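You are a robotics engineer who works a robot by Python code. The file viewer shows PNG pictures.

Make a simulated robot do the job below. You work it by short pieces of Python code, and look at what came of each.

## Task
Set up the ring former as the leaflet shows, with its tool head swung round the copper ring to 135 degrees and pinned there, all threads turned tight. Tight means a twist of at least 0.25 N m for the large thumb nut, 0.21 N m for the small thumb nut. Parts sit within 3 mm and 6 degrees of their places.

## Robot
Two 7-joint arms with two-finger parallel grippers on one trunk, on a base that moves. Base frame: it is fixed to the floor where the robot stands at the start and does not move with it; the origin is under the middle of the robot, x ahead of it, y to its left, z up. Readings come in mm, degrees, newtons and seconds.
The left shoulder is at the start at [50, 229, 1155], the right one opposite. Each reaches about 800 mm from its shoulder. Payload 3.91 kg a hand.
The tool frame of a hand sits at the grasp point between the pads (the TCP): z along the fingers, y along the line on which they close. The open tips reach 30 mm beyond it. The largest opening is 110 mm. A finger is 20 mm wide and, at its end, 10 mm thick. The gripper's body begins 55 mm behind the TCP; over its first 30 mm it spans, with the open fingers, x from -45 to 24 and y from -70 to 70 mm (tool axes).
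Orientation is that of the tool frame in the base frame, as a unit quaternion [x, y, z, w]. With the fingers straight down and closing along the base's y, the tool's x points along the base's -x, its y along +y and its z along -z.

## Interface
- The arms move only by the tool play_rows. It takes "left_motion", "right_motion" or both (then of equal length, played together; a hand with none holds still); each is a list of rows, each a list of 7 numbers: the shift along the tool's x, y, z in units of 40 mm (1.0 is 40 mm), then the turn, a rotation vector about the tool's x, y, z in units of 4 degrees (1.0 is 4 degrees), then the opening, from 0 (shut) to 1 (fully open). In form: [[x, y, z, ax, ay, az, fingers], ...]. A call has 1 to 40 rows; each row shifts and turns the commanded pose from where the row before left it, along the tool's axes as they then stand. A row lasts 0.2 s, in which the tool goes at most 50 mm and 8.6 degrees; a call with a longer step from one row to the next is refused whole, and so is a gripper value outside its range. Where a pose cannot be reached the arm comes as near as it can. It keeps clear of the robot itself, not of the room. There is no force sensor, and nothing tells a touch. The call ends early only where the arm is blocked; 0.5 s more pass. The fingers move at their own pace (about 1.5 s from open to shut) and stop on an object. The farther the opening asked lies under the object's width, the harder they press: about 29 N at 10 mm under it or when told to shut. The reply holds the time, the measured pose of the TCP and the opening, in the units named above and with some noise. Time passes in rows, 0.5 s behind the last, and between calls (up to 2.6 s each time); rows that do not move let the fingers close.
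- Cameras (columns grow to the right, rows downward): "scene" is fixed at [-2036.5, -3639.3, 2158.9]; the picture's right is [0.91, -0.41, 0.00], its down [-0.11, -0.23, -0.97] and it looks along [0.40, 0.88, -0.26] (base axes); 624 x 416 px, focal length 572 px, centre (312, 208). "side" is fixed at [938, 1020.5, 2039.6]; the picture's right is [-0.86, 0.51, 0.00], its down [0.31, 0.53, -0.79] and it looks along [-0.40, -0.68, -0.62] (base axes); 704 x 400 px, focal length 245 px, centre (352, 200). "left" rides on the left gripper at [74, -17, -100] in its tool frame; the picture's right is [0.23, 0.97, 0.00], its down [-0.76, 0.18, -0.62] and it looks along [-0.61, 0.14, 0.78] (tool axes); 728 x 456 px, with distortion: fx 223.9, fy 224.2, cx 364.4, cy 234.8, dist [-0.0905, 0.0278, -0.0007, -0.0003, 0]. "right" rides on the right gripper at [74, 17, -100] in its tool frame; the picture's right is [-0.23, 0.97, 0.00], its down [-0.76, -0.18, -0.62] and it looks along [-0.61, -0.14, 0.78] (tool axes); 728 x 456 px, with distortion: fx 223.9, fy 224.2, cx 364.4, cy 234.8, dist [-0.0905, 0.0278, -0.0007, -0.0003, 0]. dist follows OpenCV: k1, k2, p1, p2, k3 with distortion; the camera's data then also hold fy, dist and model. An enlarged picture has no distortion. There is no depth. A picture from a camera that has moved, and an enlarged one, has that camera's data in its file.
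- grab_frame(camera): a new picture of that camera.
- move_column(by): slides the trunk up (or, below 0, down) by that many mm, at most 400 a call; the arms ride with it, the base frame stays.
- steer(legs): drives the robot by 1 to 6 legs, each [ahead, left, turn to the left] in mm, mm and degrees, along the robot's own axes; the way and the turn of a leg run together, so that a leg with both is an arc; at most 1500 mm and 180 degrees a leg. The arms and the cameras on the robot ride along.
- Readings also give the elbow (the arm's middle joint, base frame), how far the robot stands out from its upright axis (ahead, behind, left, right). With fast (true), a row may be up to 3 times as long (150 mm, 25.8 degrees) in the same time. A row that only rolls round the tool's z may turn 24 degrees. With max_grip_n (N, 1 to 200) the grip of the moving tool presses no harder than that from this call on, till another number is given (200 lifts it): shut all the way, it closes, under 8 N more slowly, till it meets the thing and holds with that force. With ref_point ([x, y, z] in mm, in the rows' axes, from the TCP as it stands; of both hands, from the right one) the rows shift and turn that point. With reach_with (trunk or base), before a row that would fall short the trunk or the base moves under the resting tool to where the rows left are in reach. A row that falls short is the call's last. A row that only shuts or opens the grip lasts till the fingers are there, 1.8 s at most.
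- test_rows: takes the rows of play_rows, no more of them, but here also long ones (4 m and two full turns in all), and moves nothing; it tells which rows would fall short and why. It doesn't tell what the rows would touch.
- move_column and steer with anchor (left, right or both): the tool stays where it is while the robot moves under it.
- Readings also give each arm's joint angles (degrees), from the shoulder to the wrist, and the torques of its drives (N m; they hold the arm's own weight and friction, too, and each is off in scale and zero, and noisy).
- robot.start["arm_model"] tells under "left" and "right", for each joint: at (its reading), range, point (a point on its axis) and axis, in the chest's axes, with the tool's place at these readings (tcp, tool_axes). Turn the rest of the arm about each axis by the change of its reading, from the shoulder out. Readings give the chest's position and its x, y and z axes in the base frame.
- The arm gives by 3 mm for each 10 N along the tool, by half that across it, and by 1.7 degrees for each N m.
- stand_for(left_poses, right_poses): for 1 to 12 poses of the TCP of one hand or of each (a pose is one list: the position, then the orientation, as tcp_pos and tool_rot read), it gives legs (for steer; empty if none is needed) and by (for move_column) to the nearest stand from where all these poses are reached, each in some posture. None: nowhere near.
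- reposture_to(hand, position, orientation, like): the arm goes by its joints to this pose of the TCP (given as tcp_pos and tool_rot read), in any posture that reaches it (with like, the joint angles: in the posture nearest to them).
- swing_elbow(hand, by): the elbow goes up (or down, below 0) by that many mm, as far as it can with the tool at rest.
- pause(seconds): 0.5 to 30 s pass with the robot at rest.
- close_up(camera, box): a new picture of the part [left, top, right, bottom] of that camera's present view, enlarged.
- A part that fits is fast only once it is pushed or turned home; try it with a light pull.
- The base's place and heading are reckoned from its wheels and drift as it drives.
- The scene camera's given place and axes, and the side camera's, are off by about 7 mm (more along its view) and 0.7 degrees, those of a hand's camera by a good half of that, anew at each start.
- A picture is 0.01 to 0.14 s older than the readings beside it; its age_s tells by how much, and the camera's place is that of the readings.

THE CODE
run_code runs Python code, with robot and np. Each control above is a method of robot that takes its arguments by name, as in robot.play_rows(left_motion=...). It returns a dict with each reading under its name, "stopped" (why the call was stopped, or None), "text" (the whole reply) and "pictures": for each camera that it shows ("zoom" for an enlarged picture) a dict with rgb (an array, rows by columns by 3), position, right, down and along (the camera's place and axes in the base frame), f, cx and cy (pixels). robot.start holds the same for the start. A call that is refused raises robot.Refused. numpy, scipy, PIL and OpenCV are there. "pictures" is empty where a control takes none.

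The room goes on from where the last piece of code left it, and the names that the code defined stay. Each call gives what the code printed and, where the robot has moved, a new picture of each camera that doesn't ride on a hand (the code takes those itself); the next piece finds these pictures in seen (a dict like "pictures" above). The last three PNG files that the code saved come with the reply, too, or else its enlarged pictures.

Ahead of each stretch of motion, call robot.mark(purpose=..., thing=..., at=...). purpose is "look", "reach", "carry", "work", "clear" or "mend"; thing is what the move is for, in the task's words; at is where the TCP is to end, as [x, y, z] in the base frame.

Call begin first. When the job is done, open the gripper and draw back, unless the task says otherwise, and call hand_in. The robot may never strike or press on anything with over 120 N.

Request:
begin()

```text
The code runs in /workdir/runs/start0.
clock: 0.0
left_tcp_pos: [420.2, 289.8, 1124.7]
left_tool_rot: [0.0, 1.0, 0.0, 0.0]
left_opening: 109.8
left_joint angles: [-26.8, 133.3, 35.3, 104.2, 127.0, -81.8, 34.6]
left_joint torques: [8.12, 5.67, 4.39, -2.59, 0.09, 0.05, 0.0]
left_elbow: [165.7, 448.2, 1343.9]
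right_tcp_pos: [347.9, -62.7, 1125.5]
right_tool_rot: [0.001, 1.0, 0.0, 0.0]
right_opening: 109.9
right_joint angles: [99.9, 25.3, -69.7, 111.6, -71.7, 108.9, -89.0]
right_joint torques: [11.03, 0.46, 4.71, -2.72, -0.12, 0.04, -0.36]
right_elbow: [334.0, -343.6, 1212.1]
trunk travel left (down, up): [-375.0, 128.0]
robot x, y, heading: [-0.2, -0.4, 0.4]
stands out: [466.0, 295.0, 522.0, 408.0]
chest position: [-0.7, -0.2, 1155.0]
chest axes: [[1.0, 0.0, 0.0], [0.0, 1.0, 0.0], [0.0, 0.0, 1.0]]
at 0 s; pictures: scene, side
```

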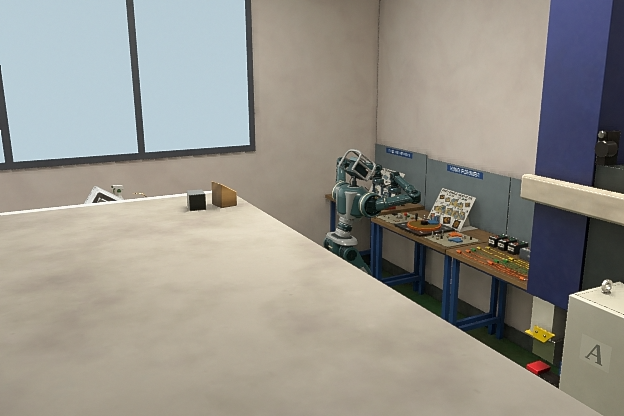

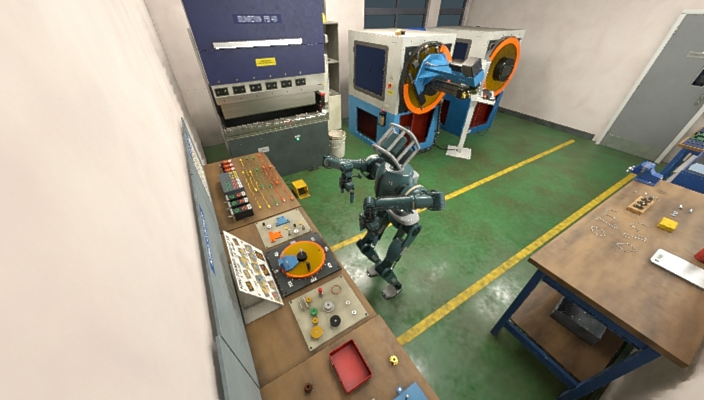

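```python
from PIL import Image
import json
def save(p,name):
    Image.fromarray(p['rgb']).save(name)
print(robot.start.keys())
print(robot.start['arm_model'])
r=robot.grab_frame(camera='left'); L0=r['pictures']['left']; save(L0,'l.png')
r=robot.grab_frame(camera='right'); R0=r['pictures']['right']; save(R0,'r.png')
r=robot.close_up(camera='side',box=[210,200,390,360]); save(r['pictures']['zoom'],'z.png')
print({k:v for k,v in L0.items() if k!='rgb'})
print({k:v for k,v in r['pictures']['zoom'].items() if k!='rgb'}, r['pictures']['zoom']['rgb'].shape)
print(r['text'])
```

```text
dict_keys(['stopped', 'text', 'clock', 'left_tcp_pos', 'left_tool_rot', 'left_opening', 'left_joint angles', 'left_joint torques', 'left_elbow', 'right_tcp_pos', 'right_tool_rot', 'right_opening', 'right_joint angles', 'right_joint torques', 'right_elbow', 'trunk travel left (down, up)', 'robot x, y, heading', 'stands out', 'chest position', 'chest axes', 'pictures', 'arm_model'])
{'left': {'at': [-26.75, 133.3, 35.3, 104.2, 127.0, -81.82, 34.63], 'range': [[-66.0, 170.0], [-23.0, 147.0], [-147.0, 147.0], [2.0, 144.0], [-164.0, 164.0], [-115.0, 115.0], [-172.0, 172.0]], 'point': [[50.0, 164.6, 0.0], [50.0, 229.0, 0.0], [78.7, 296.7, 57.0], [164.0, 446.7, 190.0], [252.7, 404.8, 188.3], [418.8, 290.1, 159.2], [418.8, 290.1, 104.2]], 'axis': [[0.0, -1.0, 0.0], [0.893, 0.0, -0.4501], [-0.3087, -0.7278, -0.6124], [0.2486, 0.5597, -0.7905], [-0.8144, 0.5627, 0.1422], [-0.5684, -0.8227, 0.0], [0.0, 0.0, 1.0]], 'slides': [False, False, False, False, False, False, False], 'tcp': [418.9, 290.1, -30.8], 'tool_axes': [[-1.0, 0.0002, 0.0], [0.0002, 1.0, 0.0], [0.0, 0.0, -1.0]]}, 'right': {'at': [99.95, 25.29, -69.73, 111.57, -71.74, 108.89, -88.97], 'range': [[-66.0, 170.0], [-23.0, 147.0], [-147.0, 147.0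], [2.0, 144.0], [-164.0, 164.0], [-115.0, 115.0], [-172.0, 172.0]], 'point': [[50.0, -164.6, 0.0], [50.0, -229.0, 0.0], [132.8, -268.7, 14.5], [332.8, -344.5, 56.6], [350.3, -255.4, 93.7], [347.0, -62.5, 159.9], [347.0, -62.4, 104.9]], 'axis': [[0.0, -1.0, 0.0], [0.1728, 0.0, -0.985], [0.8905, -0.4272, 0.1562], [-0.3079, -0.3133, 0.8984], [-0.0159, 0.9458, 0.3244], [-0.9999, -0.0169, 0.0003], [-0.0003, 0.0006, -1.0]], 'slides': [False, False, False, False, False, False, False], 'tcp': [347.0, -62.3, -30.1], 'tool_axes': [[-1.0, 0.001, 0.0003], [0.001, 1.0, 0.0006], [-0.0003, 0.0006, -1.0]]}}
{'position': array([ 346. ,  273.5, 1224.6]), 'right': array([-2.272e-01,  9.739e-01, -5.000e-04]), 'down': array([0.7615, 0.178 , 0.6232]), 'along': array([ 0.607 ,  0.1413, -0.782 ]), 'f': 223.9, 'cx': 364.4, 'cy': 234.8, 'fy': 224.2, 'dist': array([-0.0905,  0.0278, -0.0007, -0.0003,  0.    ]), 'model': 'radial', 'age_s': 0.043}
{'position': array([ 938. , 1020.5, 2039.6]), 'right': array([-0.8599,  0.5104,  0.    ]), 'down': array([ 0.3148,  0.5303, -0.7872]), 'along': array([-0.4018, -0.677 , -0.6167]), 'f': 613.4, 'cx': 482.0, 'cy': 0.0, 'age_s': 0.097} (400, 704, 3)
2.50 times; it has an f, cx and cy of its own
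at 0 s; pictures: l.png, r.png, z.png
```

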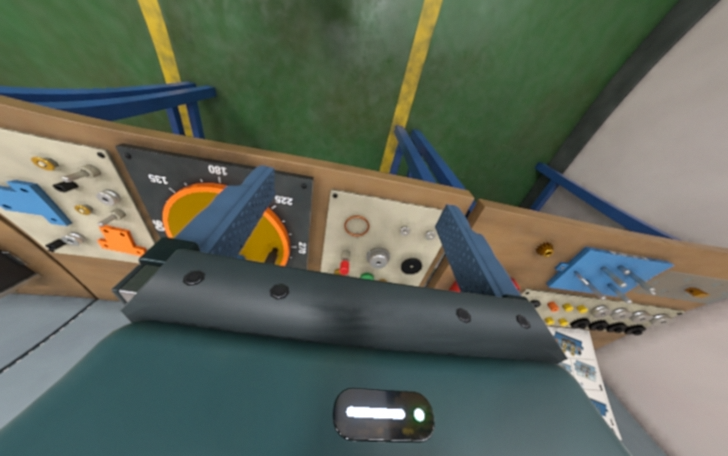

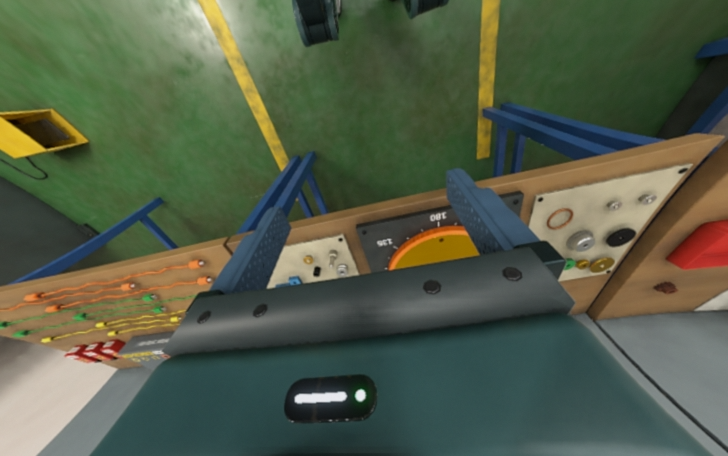

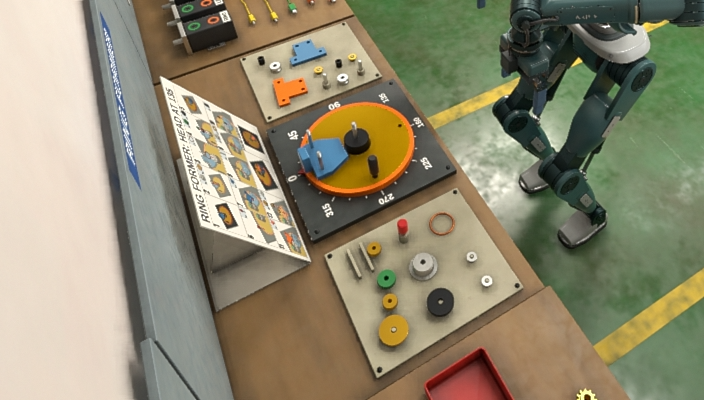

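```python
def zoom(cam,box,name=None,scale=1):
    r=robot.close_up(camera=cam,box=box); p=r['pictures']['zoom']
    if name:
        im=Image.fromarray(p['rgb'])
        if scale!=1: im=im.resize((int(im.width*scale),int(im.height*scale)),Image.LANCZOS)
        im.save(name)
    print(r['text'], p['rgb'].shape)
    return p
Z1=zoom('scene',[420,182,486,236],'z1.png',2)
Z2=zoom('side',[218,226,290,310],'z2.png',2)
Z3=zoom('scene',[375,195,485,255],'z3.png',2)
```

```text
7.70 times; it has an f, cx and cy of its own (416, 624, 3)
4.76 times; it has an f, cx and cy of its own (400, 704, 3)
5.67 times; it has an f, cx and cy of its own (416, 624, 3)
at 0 s; pictures: z1.png, z2.png, z3.png
```

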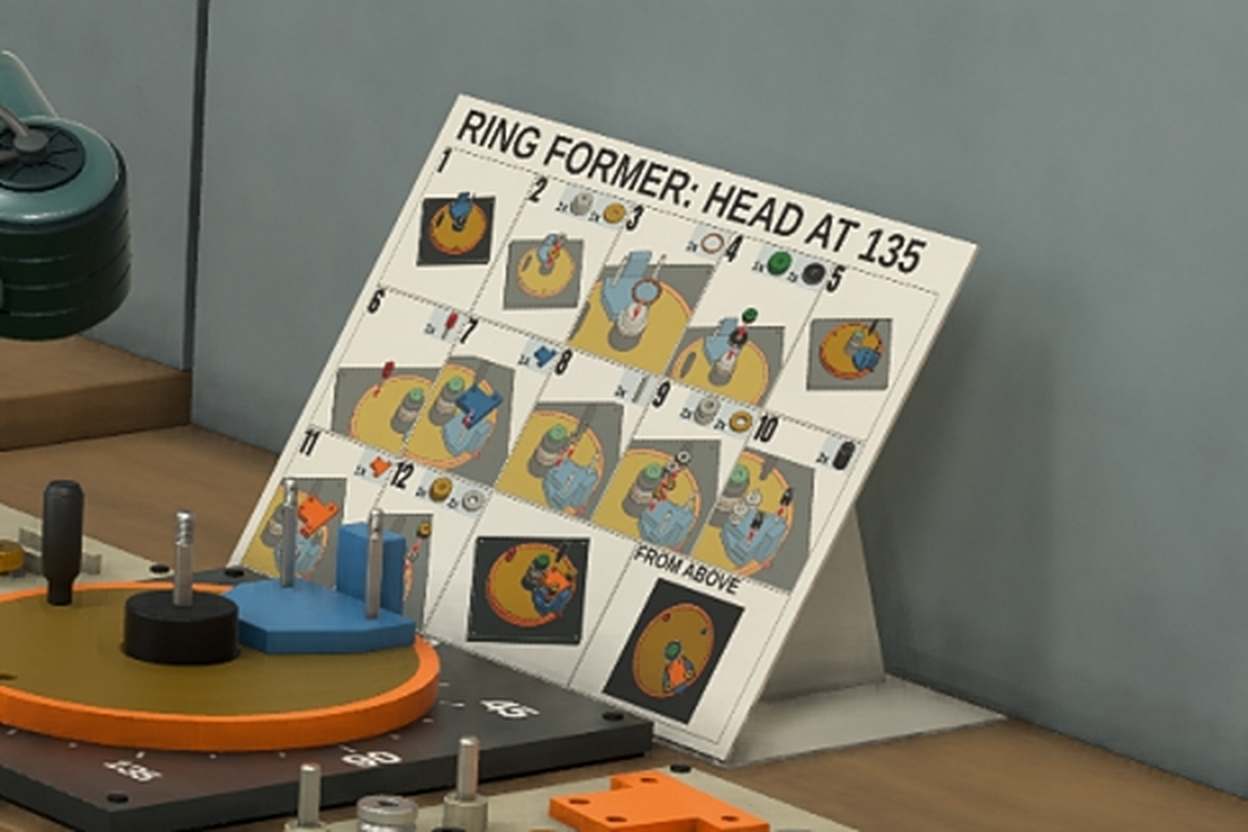

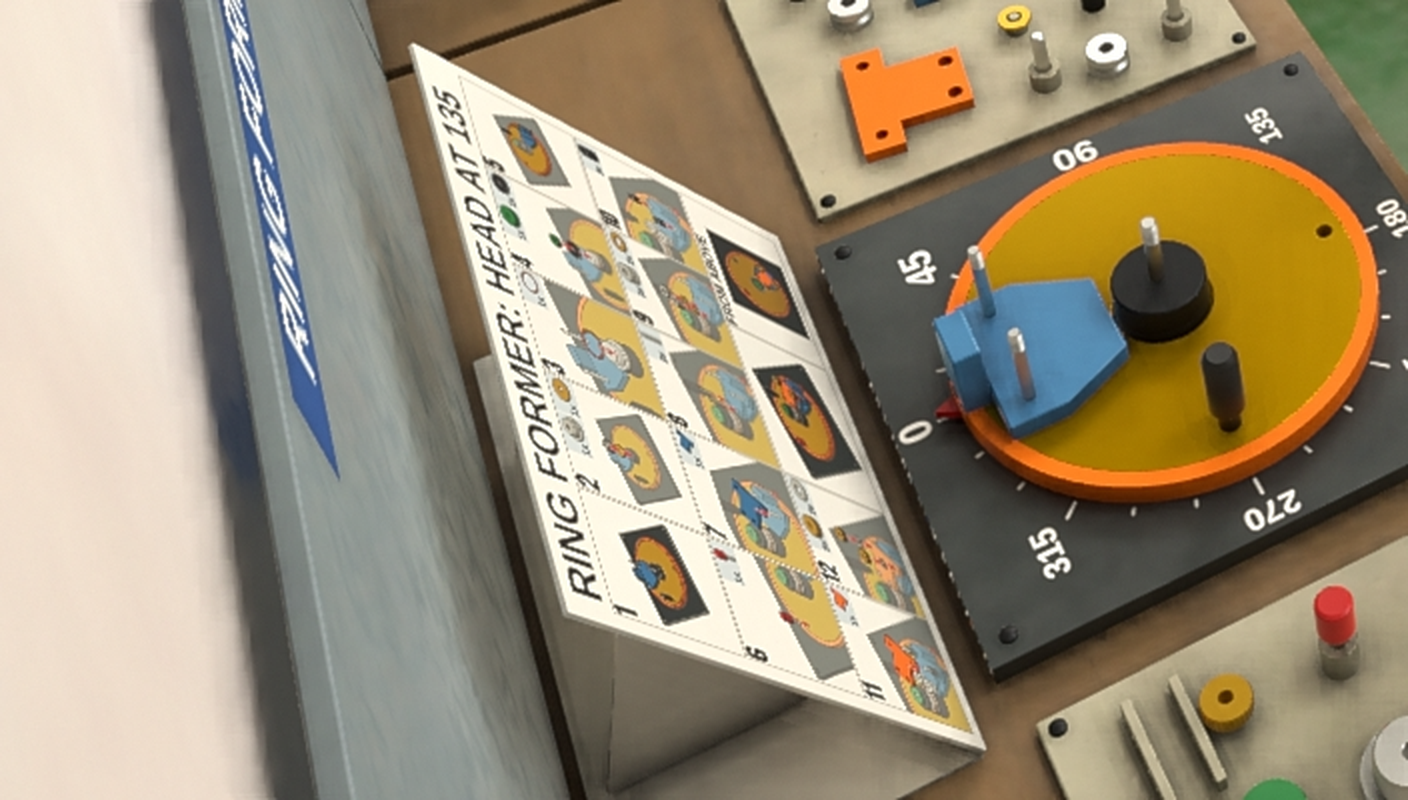

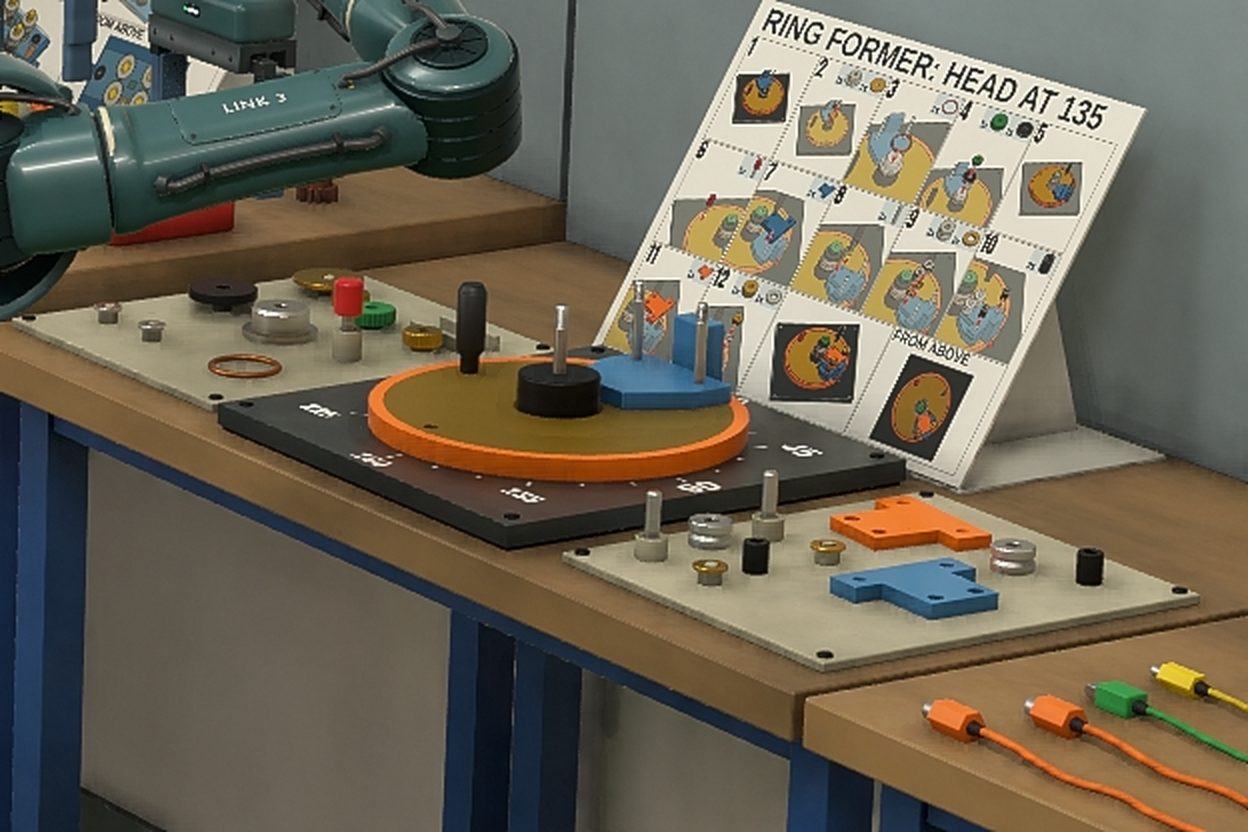

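```python
S_lt=zoom('side',[282,268,380,358],'z1.png',2)
S_rt=zoom('side',[248,200,320,256],'z2.png',2)
S_f=zoom('side',[262,228,346,300],'z3.png',2)
```

```text
4.45 times; it has an f, cx and cy of its own (400, 704, 3)
7.14 times; it has an f, cx and cy of its own (400, 704, 3)
5.56 times; it has an f, cx and cy of its own (400, 704, 3)
at 0 s; pictures: z1.png, z2.png, z3.png
```

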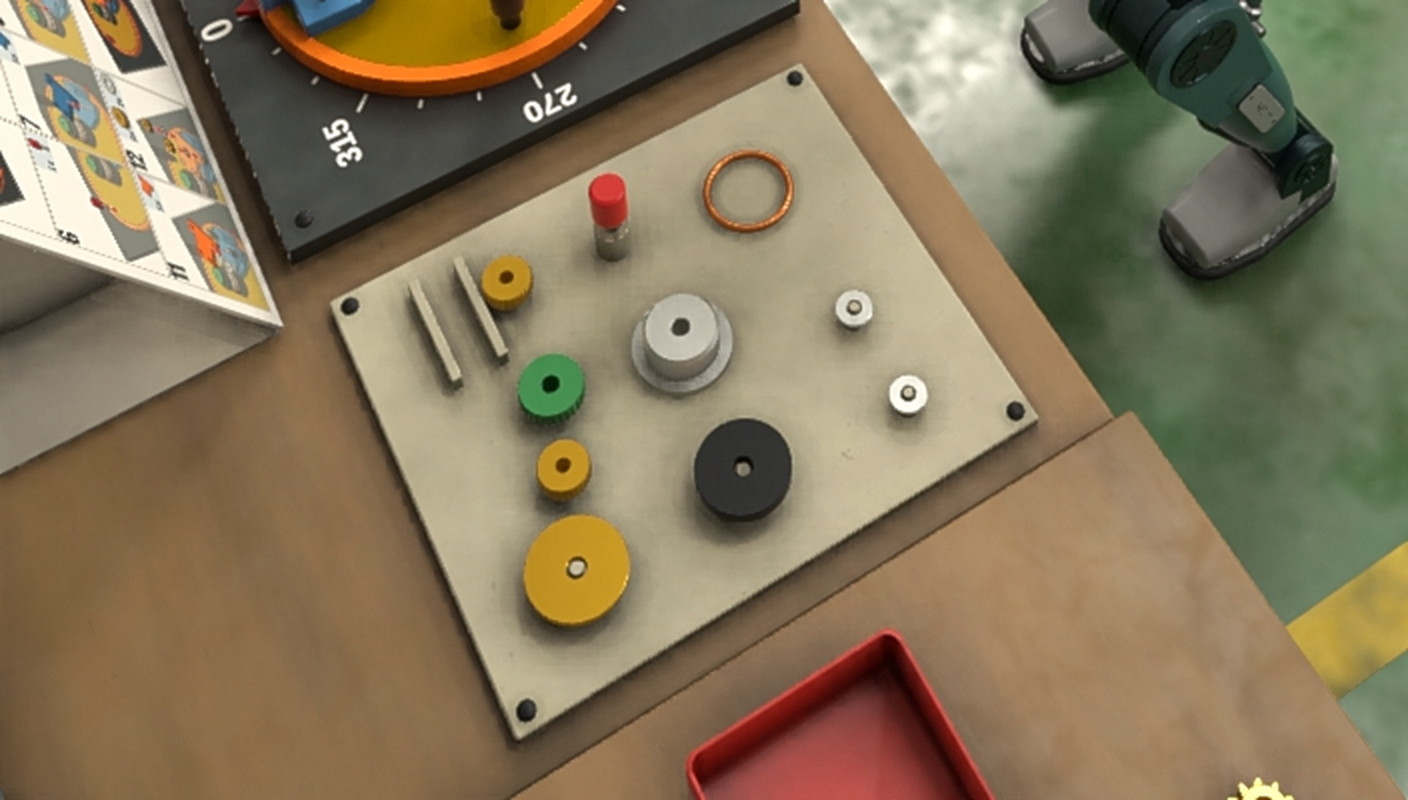

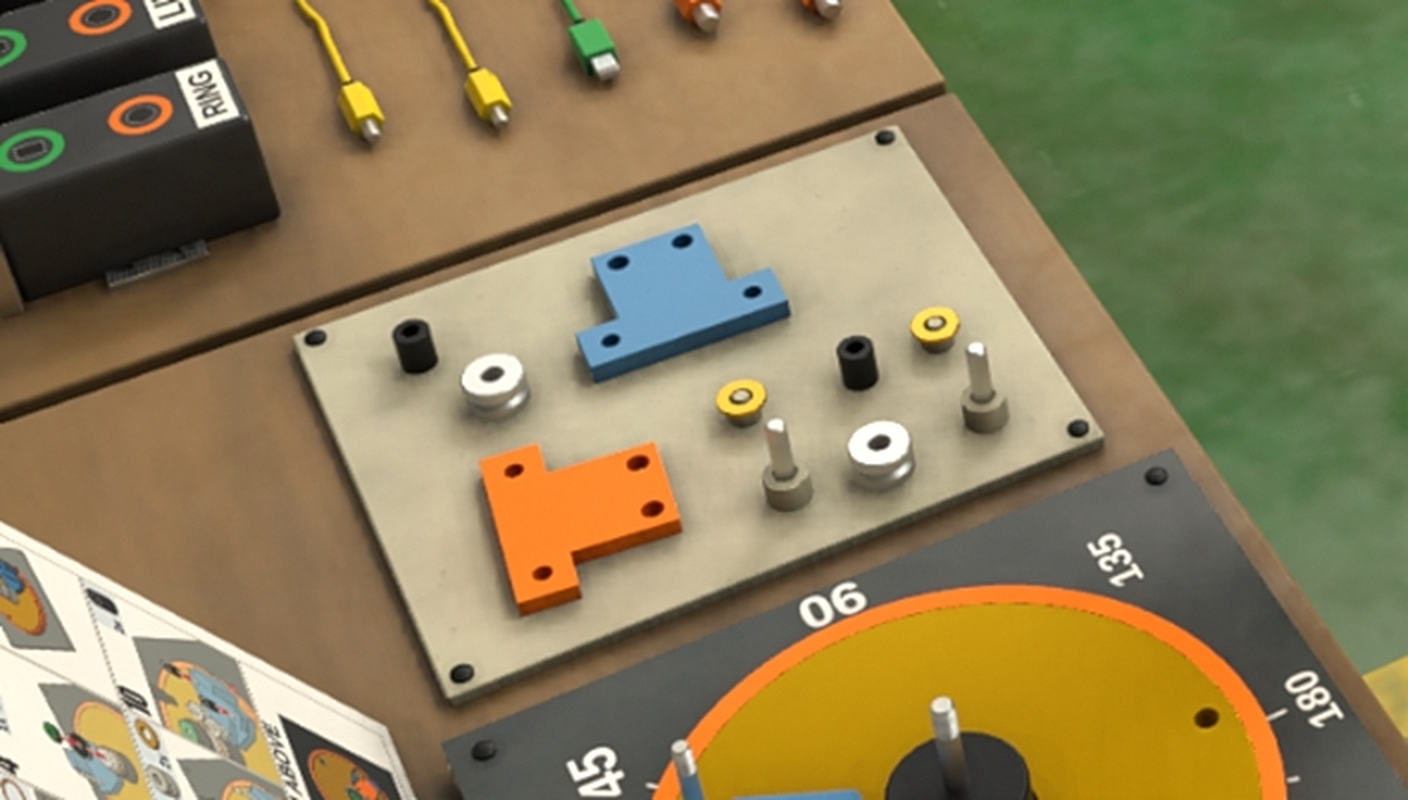

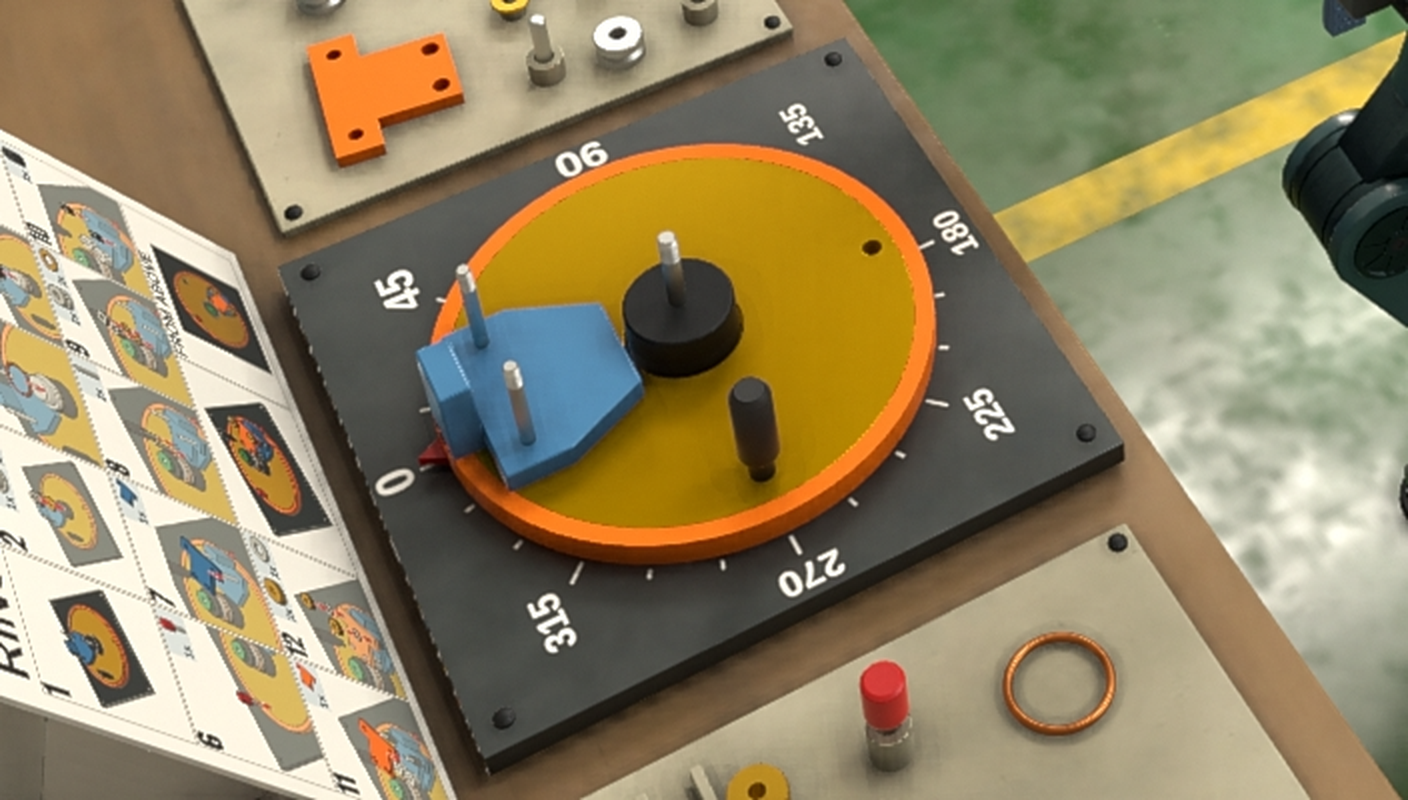

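```python
L_rt=zoom('left',[0,130,170,270],'z1.png',2)
L_lt=zoom('left',[320,185,460,290],'z2.png',2)
R_lt=zoom('right',[520,160,700,290],'z3.png',2)
```

```text
3.02 times; it has an f, cx and cy of its own (453, 728, 3)
4.23 times; it has an f, cx and cy of its own (453, 728, 3)
3.23 times; it has an f, cx and cy of its own (453, 728, 3)
at 0 s; pictures: z1.png, z2.png, z3.png
```

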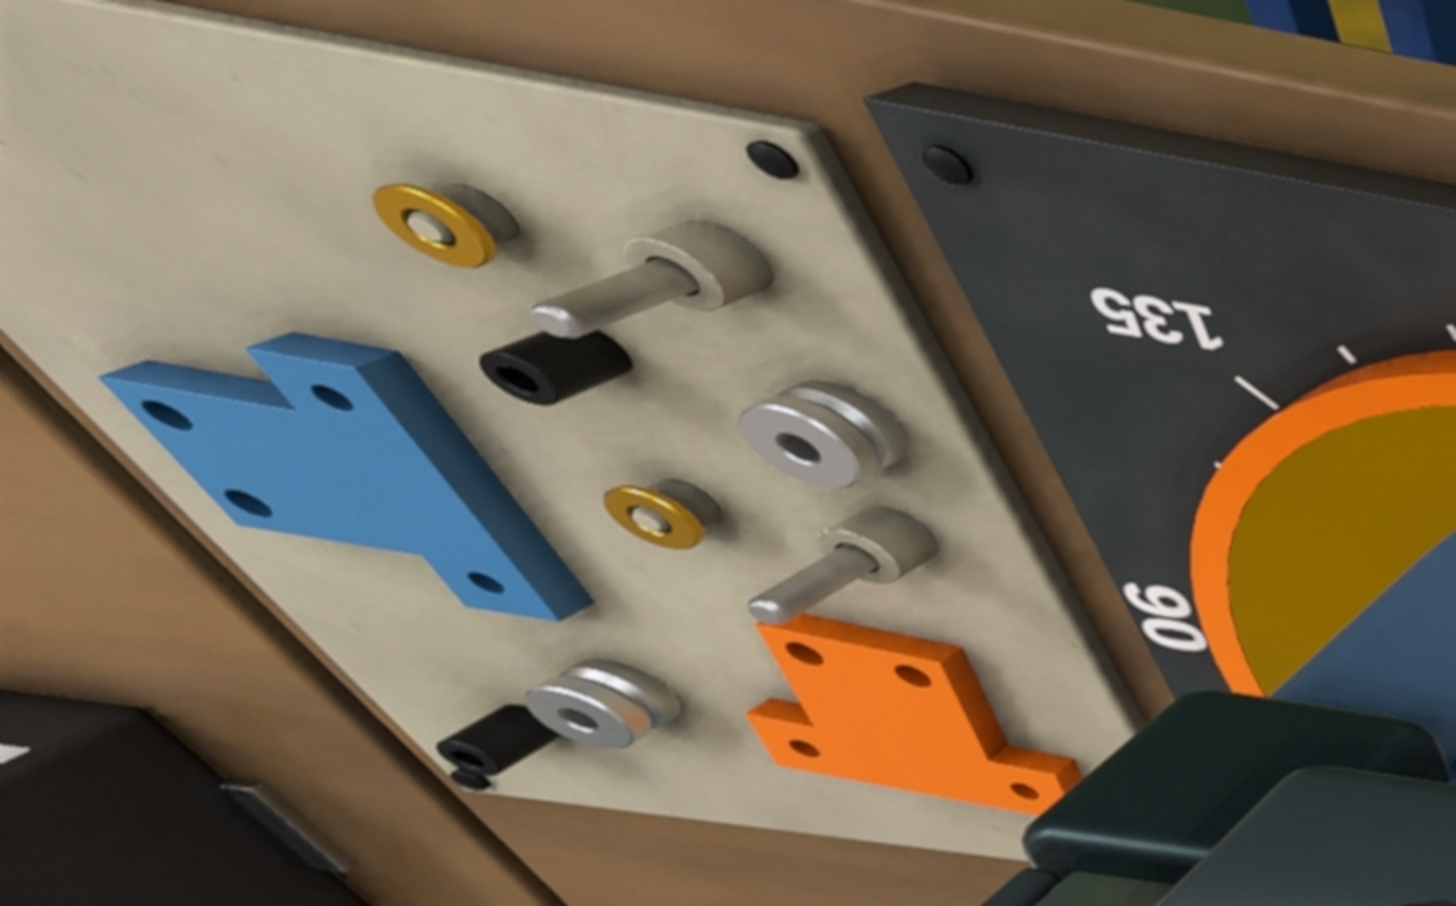

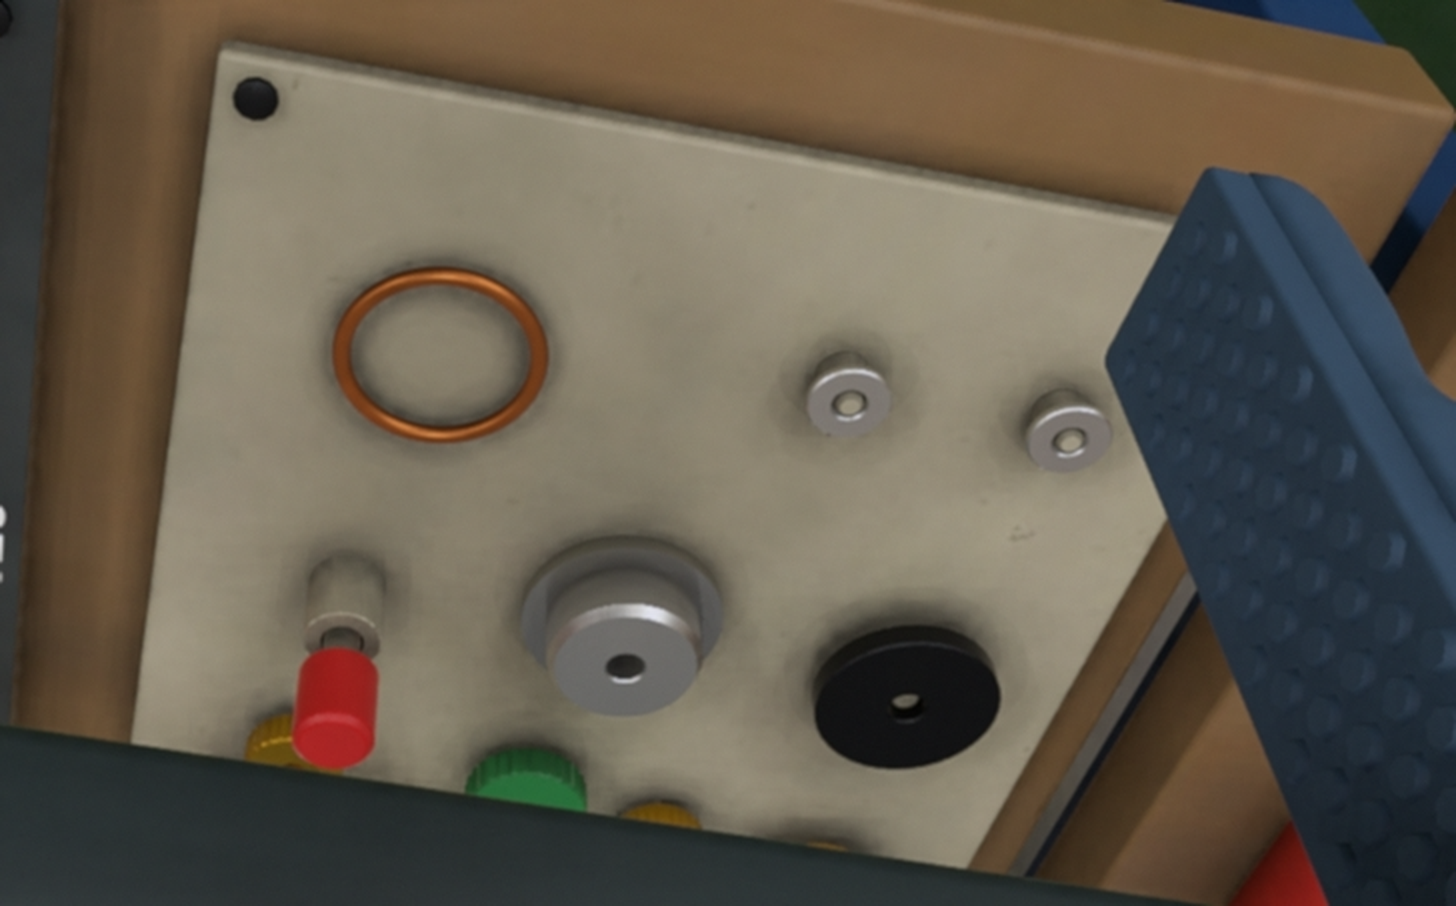

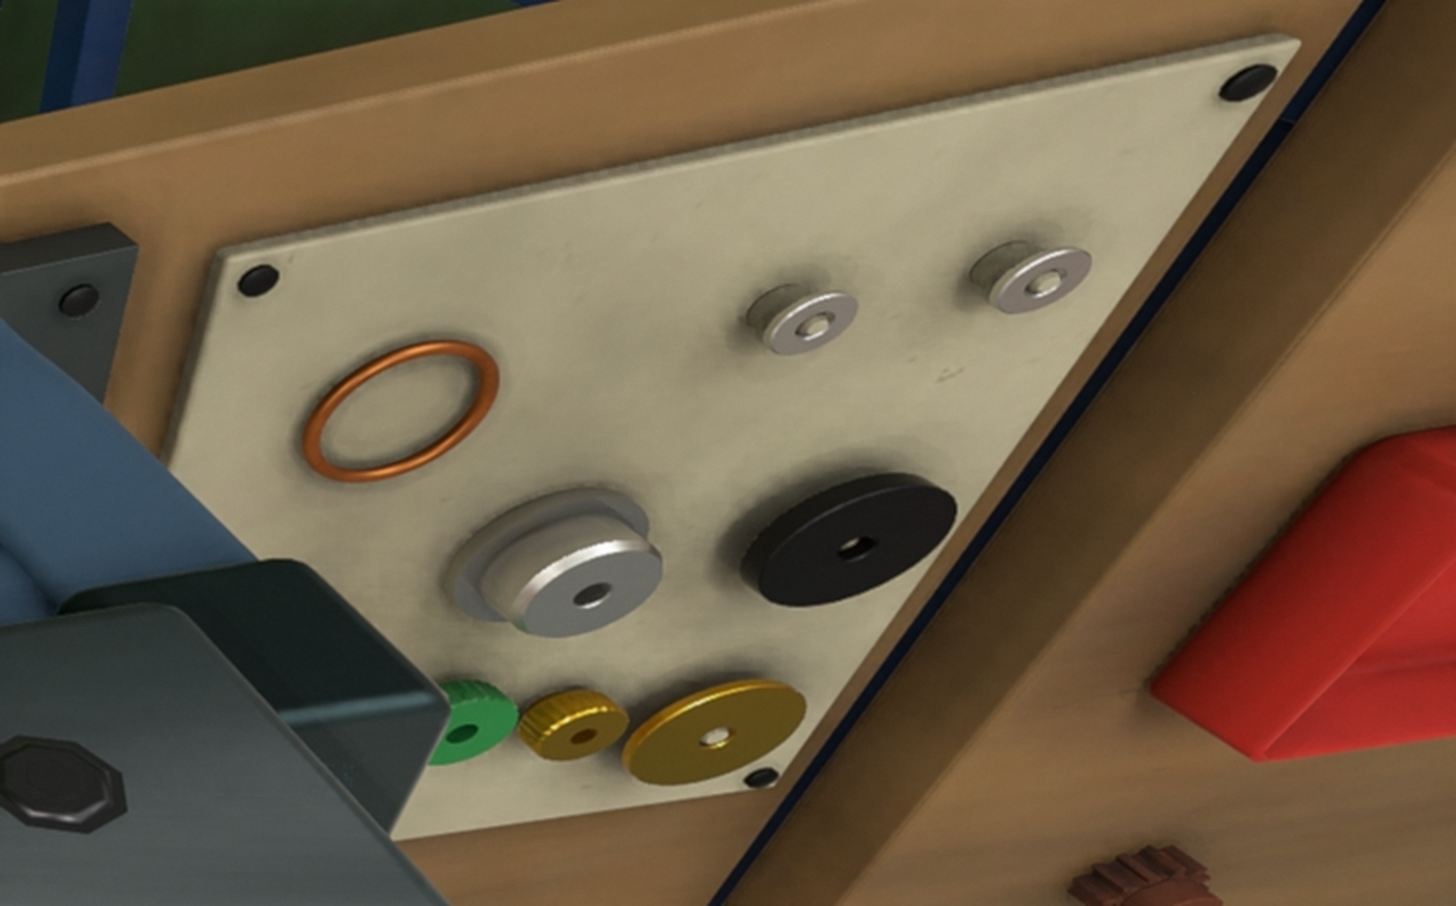

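```python
import cv2
from scipy.spatial.transform import Rotation as Rot
from scipy.optimize import least_squares
np.set_printoptions(precision=2,suppress=True,linewidth=160)
def camR(p): return np.array([p['right'],p['down'],p['along']],float)
def ray(p,uv):
    fy=p.get('fy',p['f'])
    if p.get('dist') is not None and np.any(p['dist']):
        K=np.array([[p['f'],0,p['cx']],[0,fy,p['cy']],[0,0,1.]])
        xy=cv2.undistortPointsIter(np.array([[uv]],float),K,np.array(p['dist'],float),None,None,(3,100,1e-9))[0,0]
    else: xy=np.array([(uv[0]-p['cx'])/p['f'],(uv[1]-p['cy'])/fy])
    d=camR(p).T@np.array([xy[0],xy[1],1.]); return np.array(p['position'],float),d/np.linalg.norm(d)
def proj(p,X):
    X=np.atleast_2d(np.array(X,float)); c=(X-np.array(p['position']))@camR(p).T
    x=c[:,0]/c[:,2]; y=c[:,1]/c[:,2]
    if p.get('dist') is not None and np.any(p['dist']):
        k1,k2,p1,p2,k3=p['dist']; r2=x*x+y*y; f=1+k1*r2+k2*r2**2+k3*r2**3
        x,y=x*f+2*p1*x*y+p2*(r2+2*x*x), y*f+p1*(r2+2*y*y)+2*p2*x*y
    return np.c_[x*p['f']+p['cx'],y*p.get('fy',p['f'])+p['cy']]
def onz(p,uv,z):
    o,d=ray(p,uv); return o+d*(z-o[2])/d[2]
def tri(obs):
    A=np.zeros((3,3));b=np.zeros(3)
    rs=[ray(p,uv) for p,uv in obs]
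    for o,d in rs:
        M=np.eye(3)-np.outer(d,d);A+=M;b+=M@o
    X=np.linalg.solve(A,b)
    return X,np.array([np.linalg.norm(np.cross(X-o,d)) for o,d in rs])
h=lambda u,v:(u/2,v/2)
print('lt screw',tri([(L_lt,h(256,98)),(R_lt,h(258,281)),(S_lt,h(795,78))]))
print('lt screw LR',tri([(L_lt,h(256,98)),(R_lt,h(258,281))]))
print('mandrel top',tri([(L_lt,h(625,666)),(R_lt,h(592,596))]),tri([(L_lt,h(625,666)),(R_lt,h(592,596)),(S_lt,h(681,326))]))
print('washer',tri([(L_lt,h(849,402)),(R_lt,h(814,326))]),tri([(L_lt,h(849,402)),(R_lt,h(814,326)),(S_lt,h(854,307))]))
print('washer',tri([(L_lt,h(1069,440)),(R_lt,h(1044,283))]),tri([(L_lt,h(1069,440)),(R_lt,h(1044,283)),(S_lt,h(908,393))]))
print('rt screw',tri([(L_rt,h(773,160)),(S_rt,h(1078,428))]))
print('rt screw far',tri([(L_rt,h(470,777)),(S_rt,h(315,338))]))
print('base screw',tri([(L_rt,h(947,164)),(S_rt,h(1156,476))]))
print('stud',tri([(Z3,h(561,308)),(S_f,h(667,238))]))
print('stud1',tri([(Z3,h(700,305)),(S_f,h(463,270))]))
print('stud2',tri([(Z3,h(639,283)),(S_f,h(511,367))]))
print('handle',tri([(Z3,h(471,285)),(S_f,h(751,390))]))
for a,b in [((459,95),(567,612)),((978,245),(412,45)),((727,765),(778,237))]:
    print('leaf',tri([(Z1,h(*a)),(Z2,h(*b))]))
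```

```text
lt screw (array([568.98, 267.32, 828.33]), array([1.68, 4.15, 5.7 ]))
lt screw LR (array([571.66, 265.6 , 827.85]), array([1.25, 1.25]))
mandrel top (array([714.72, 393.87, 849.35]), array([1.73, 1.73])) (array([710.49, 393.7 , 851.38]), array([0.51, 4.14, 4.42]))
washer (array([619.04, 427.86, 838.28]), array([1.85, 1.85])) (array([616.56, 428.57, 839.07]), array([0.95, 4.  , 4.41]))
washer (array([618.34, 488.68, 837.59]), array([1.85, 1.85])) (array([615.78, 488.85, 838.71]), array([0.81, 3.84, 4.05]))
rt screw (array([ 572.6 , -158.91,  841.21]), array([2.79, 2.79]))
rt screw far (array([ 872.71, -408.13,  838.62]), array([0.08, 0.08]))
base screw (array([ 556.79, -101.45,  851.46]), array([3.22, 3.22]))
stud (array([687.02,  60.07, 915.91]), array([27.93, 27.93]))
stud1 (array([786.6 ,  29.43, 916.98]), array([29.03, 29.03]))
stud2 (array([785.04, 100.22, 915.16]), array([29.09, 29.09]))
handle (array([683.94, 165.82, 905.81]), array([28.57, 28.57]))
leaf (array([1026.12,  284.65, 1073.58]), array([32.98, 32.98]))
leaf (array([1036.66, -128.84, 1078.76]), array([26.63, 26.63]))
leaf (array([ 886.46, -143.21,  813.13]), array([26., 26.]))
at 0 s; pictures: none, as the robot has not moved
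```

```python
def zavg(cam,box,n=6):
    ps=[robot.close_up(camera=cam,box=box)['pictures']['zoom'] for i in range(n)]
    p=dict(ps[0]); p['rgb']=np.mean([q['rgb'].astype(float) for q in ps],0).round().astype(np.uint8); return p
Za=zavg('scene',[420,182,486,236])
Zb=zavg('side',[218,226,290,310])
W,H=1600,1200
# corners TL,TR,BR,BL
src=np.float32([h(567,612),h(412,45),h(778,237),h(985,748)])
Hb=cv2.getPerspectiveTransform(src,np.float32([[0,0],[W,0],[W,H],[0,H]]))
Image.fromarray(cv2.warpPerspective(Zb['rgb'],Hb,(W,H),flags=cv2.INTER_CUBIC)).save('z1.png')
src=np.float32([h(459,95),h(978,245),h(727,765),h(222,575)])
Ha=cv2.getPerspectiveTransform(src,np.float32([[0,0],[W,0],[W,H],[0,H]]))
Image.fromarray(cv2.warpPerspective(Za['rgb'],Ha,(W,H),flags=cv2.INTER_CUBIC)).save('z2.png')
```

```text
at 0 s; pictures: z1.png, z2.png
```

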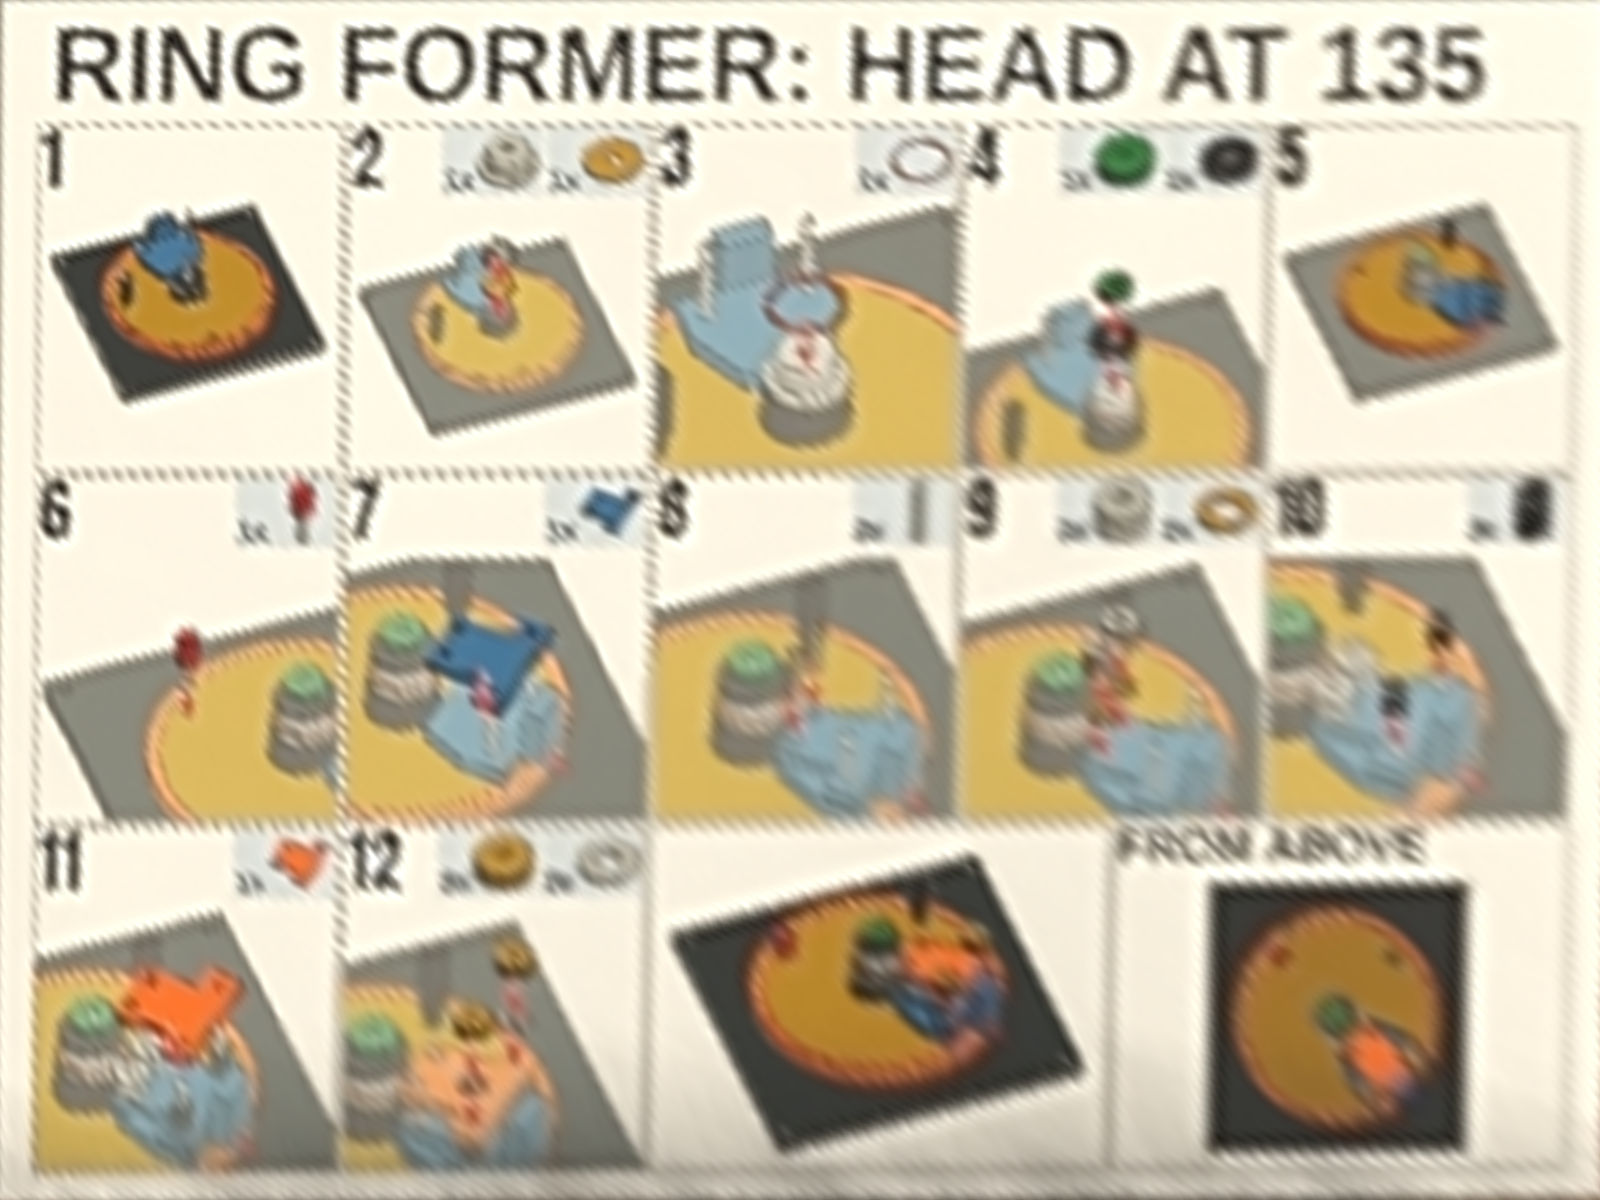

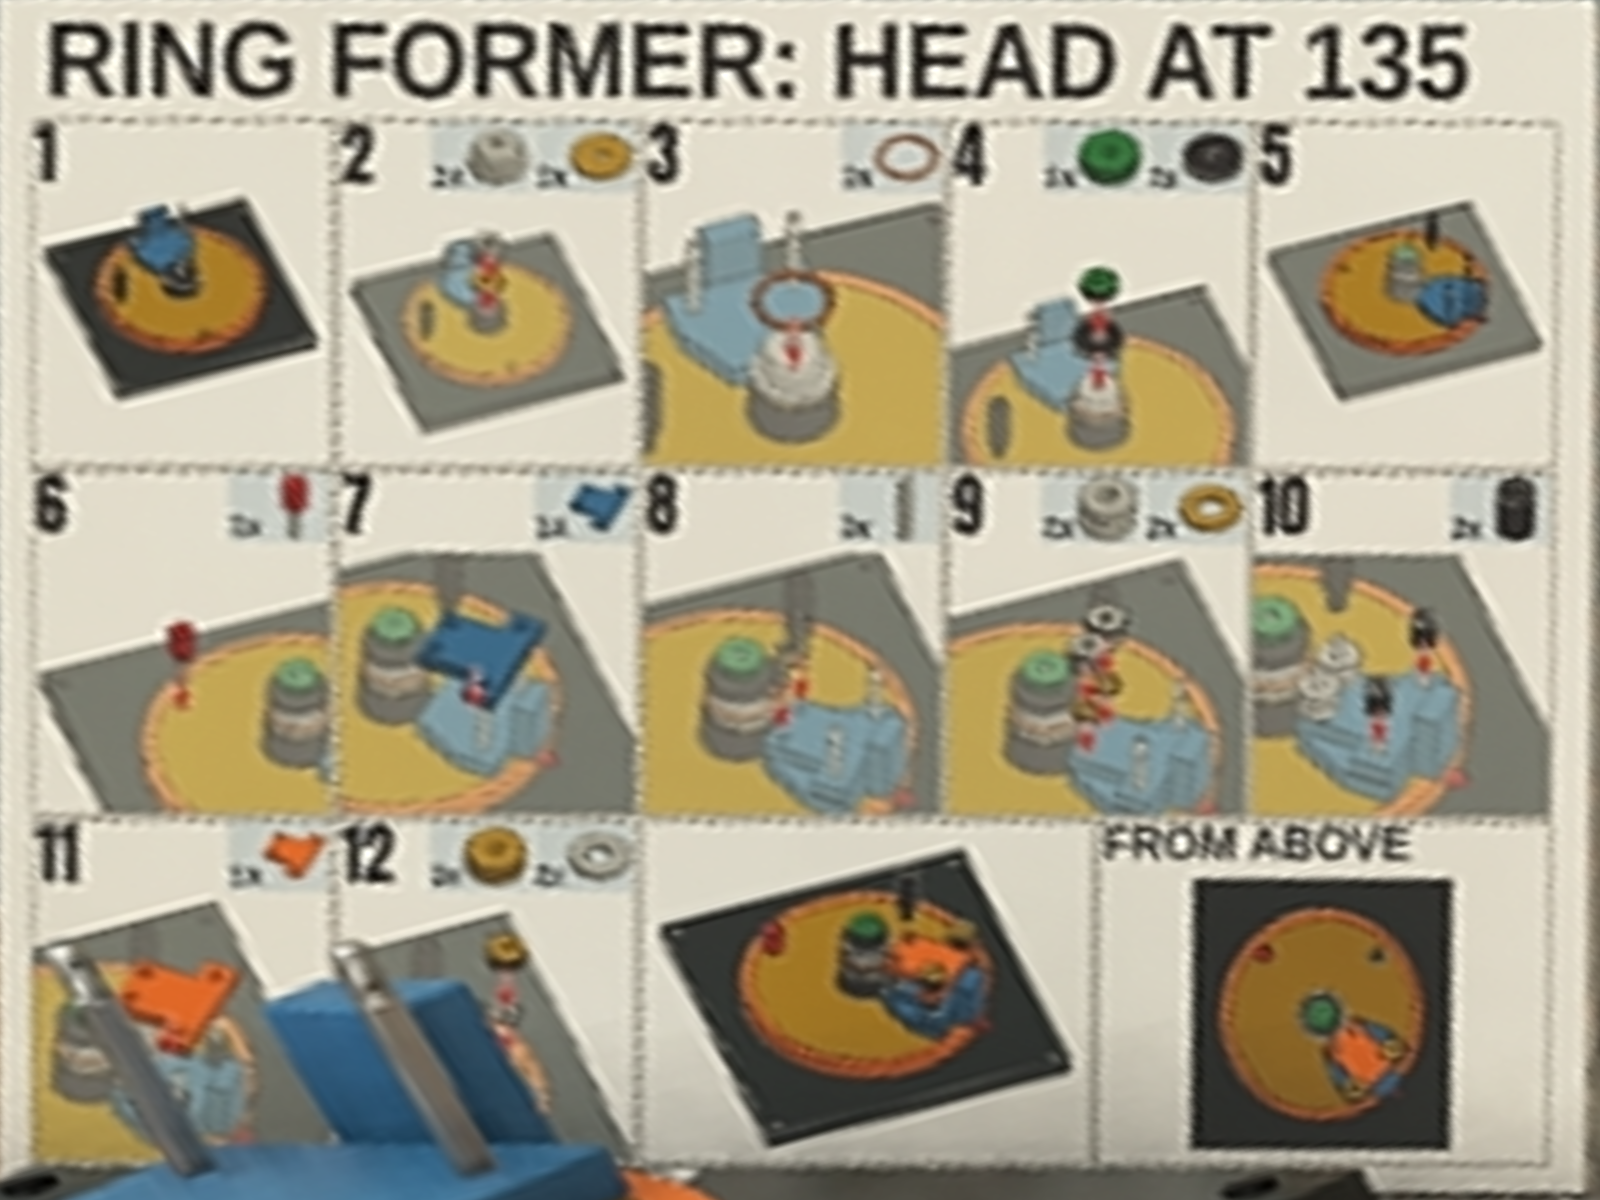

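```python
from PIL import ImageDraw
def pose(r,hand): return np.array(r[hand+'_tcp_pos'],float),Rot.from_quat(r[hand+'_tool_rot']).as_matrix()
def draw(p,pts=(),lines=(),name='z1.png',scale=2,col=(255,0,0)):
    im=Image.fromarray(p['rgb']); im=im.resize((int(im.width*scale),int(im.height*scale)),Image.BICUBIC); d=ImageDraw.Draw(im)
    for X in pts:
        u,v=(proj(p,X)[0]+0.5)*scale; d.line([u-6,v,u+6,v],fill=col); d.line([u,v-6,u,v+6],fill=col)
    for Ls in lines:
        uv=(proj(p,Ls)+0.5)*scale; d.line([tuple(x) for x in uv],fill=col)
    im.save(name); return im
rr=robot.grab_frame(camera='left'); print(rr.keys()); print(rr['text'])
st=robot.start
def fing(P,R,op):
    out=[]
    for s in (-1,1):
        out.append(np.array([P+R@np.array([x,s*op/2,z]) for x,z in [(10,-20),(10,30),(-10,30),(-10,-20)]]))
    return out
P,R=pose(st,'left')
a=zavg('left',[190,150,310,260],3); draw(a,lines=fing(P,R,110),name='z1.png')
a=zavg('left',[410,190,530,300],3); draw(a,lines=fing(P,R,110),name='z2.png')
a=zavg('side',[340,160,440,310],3); draw(a,name='z3.png')
```

```text
dict_keys(['stopped', 'text', 'taken', 'pictures'])
taken
at 0 s; pictures: z1.png, z2.png, z3.png
```

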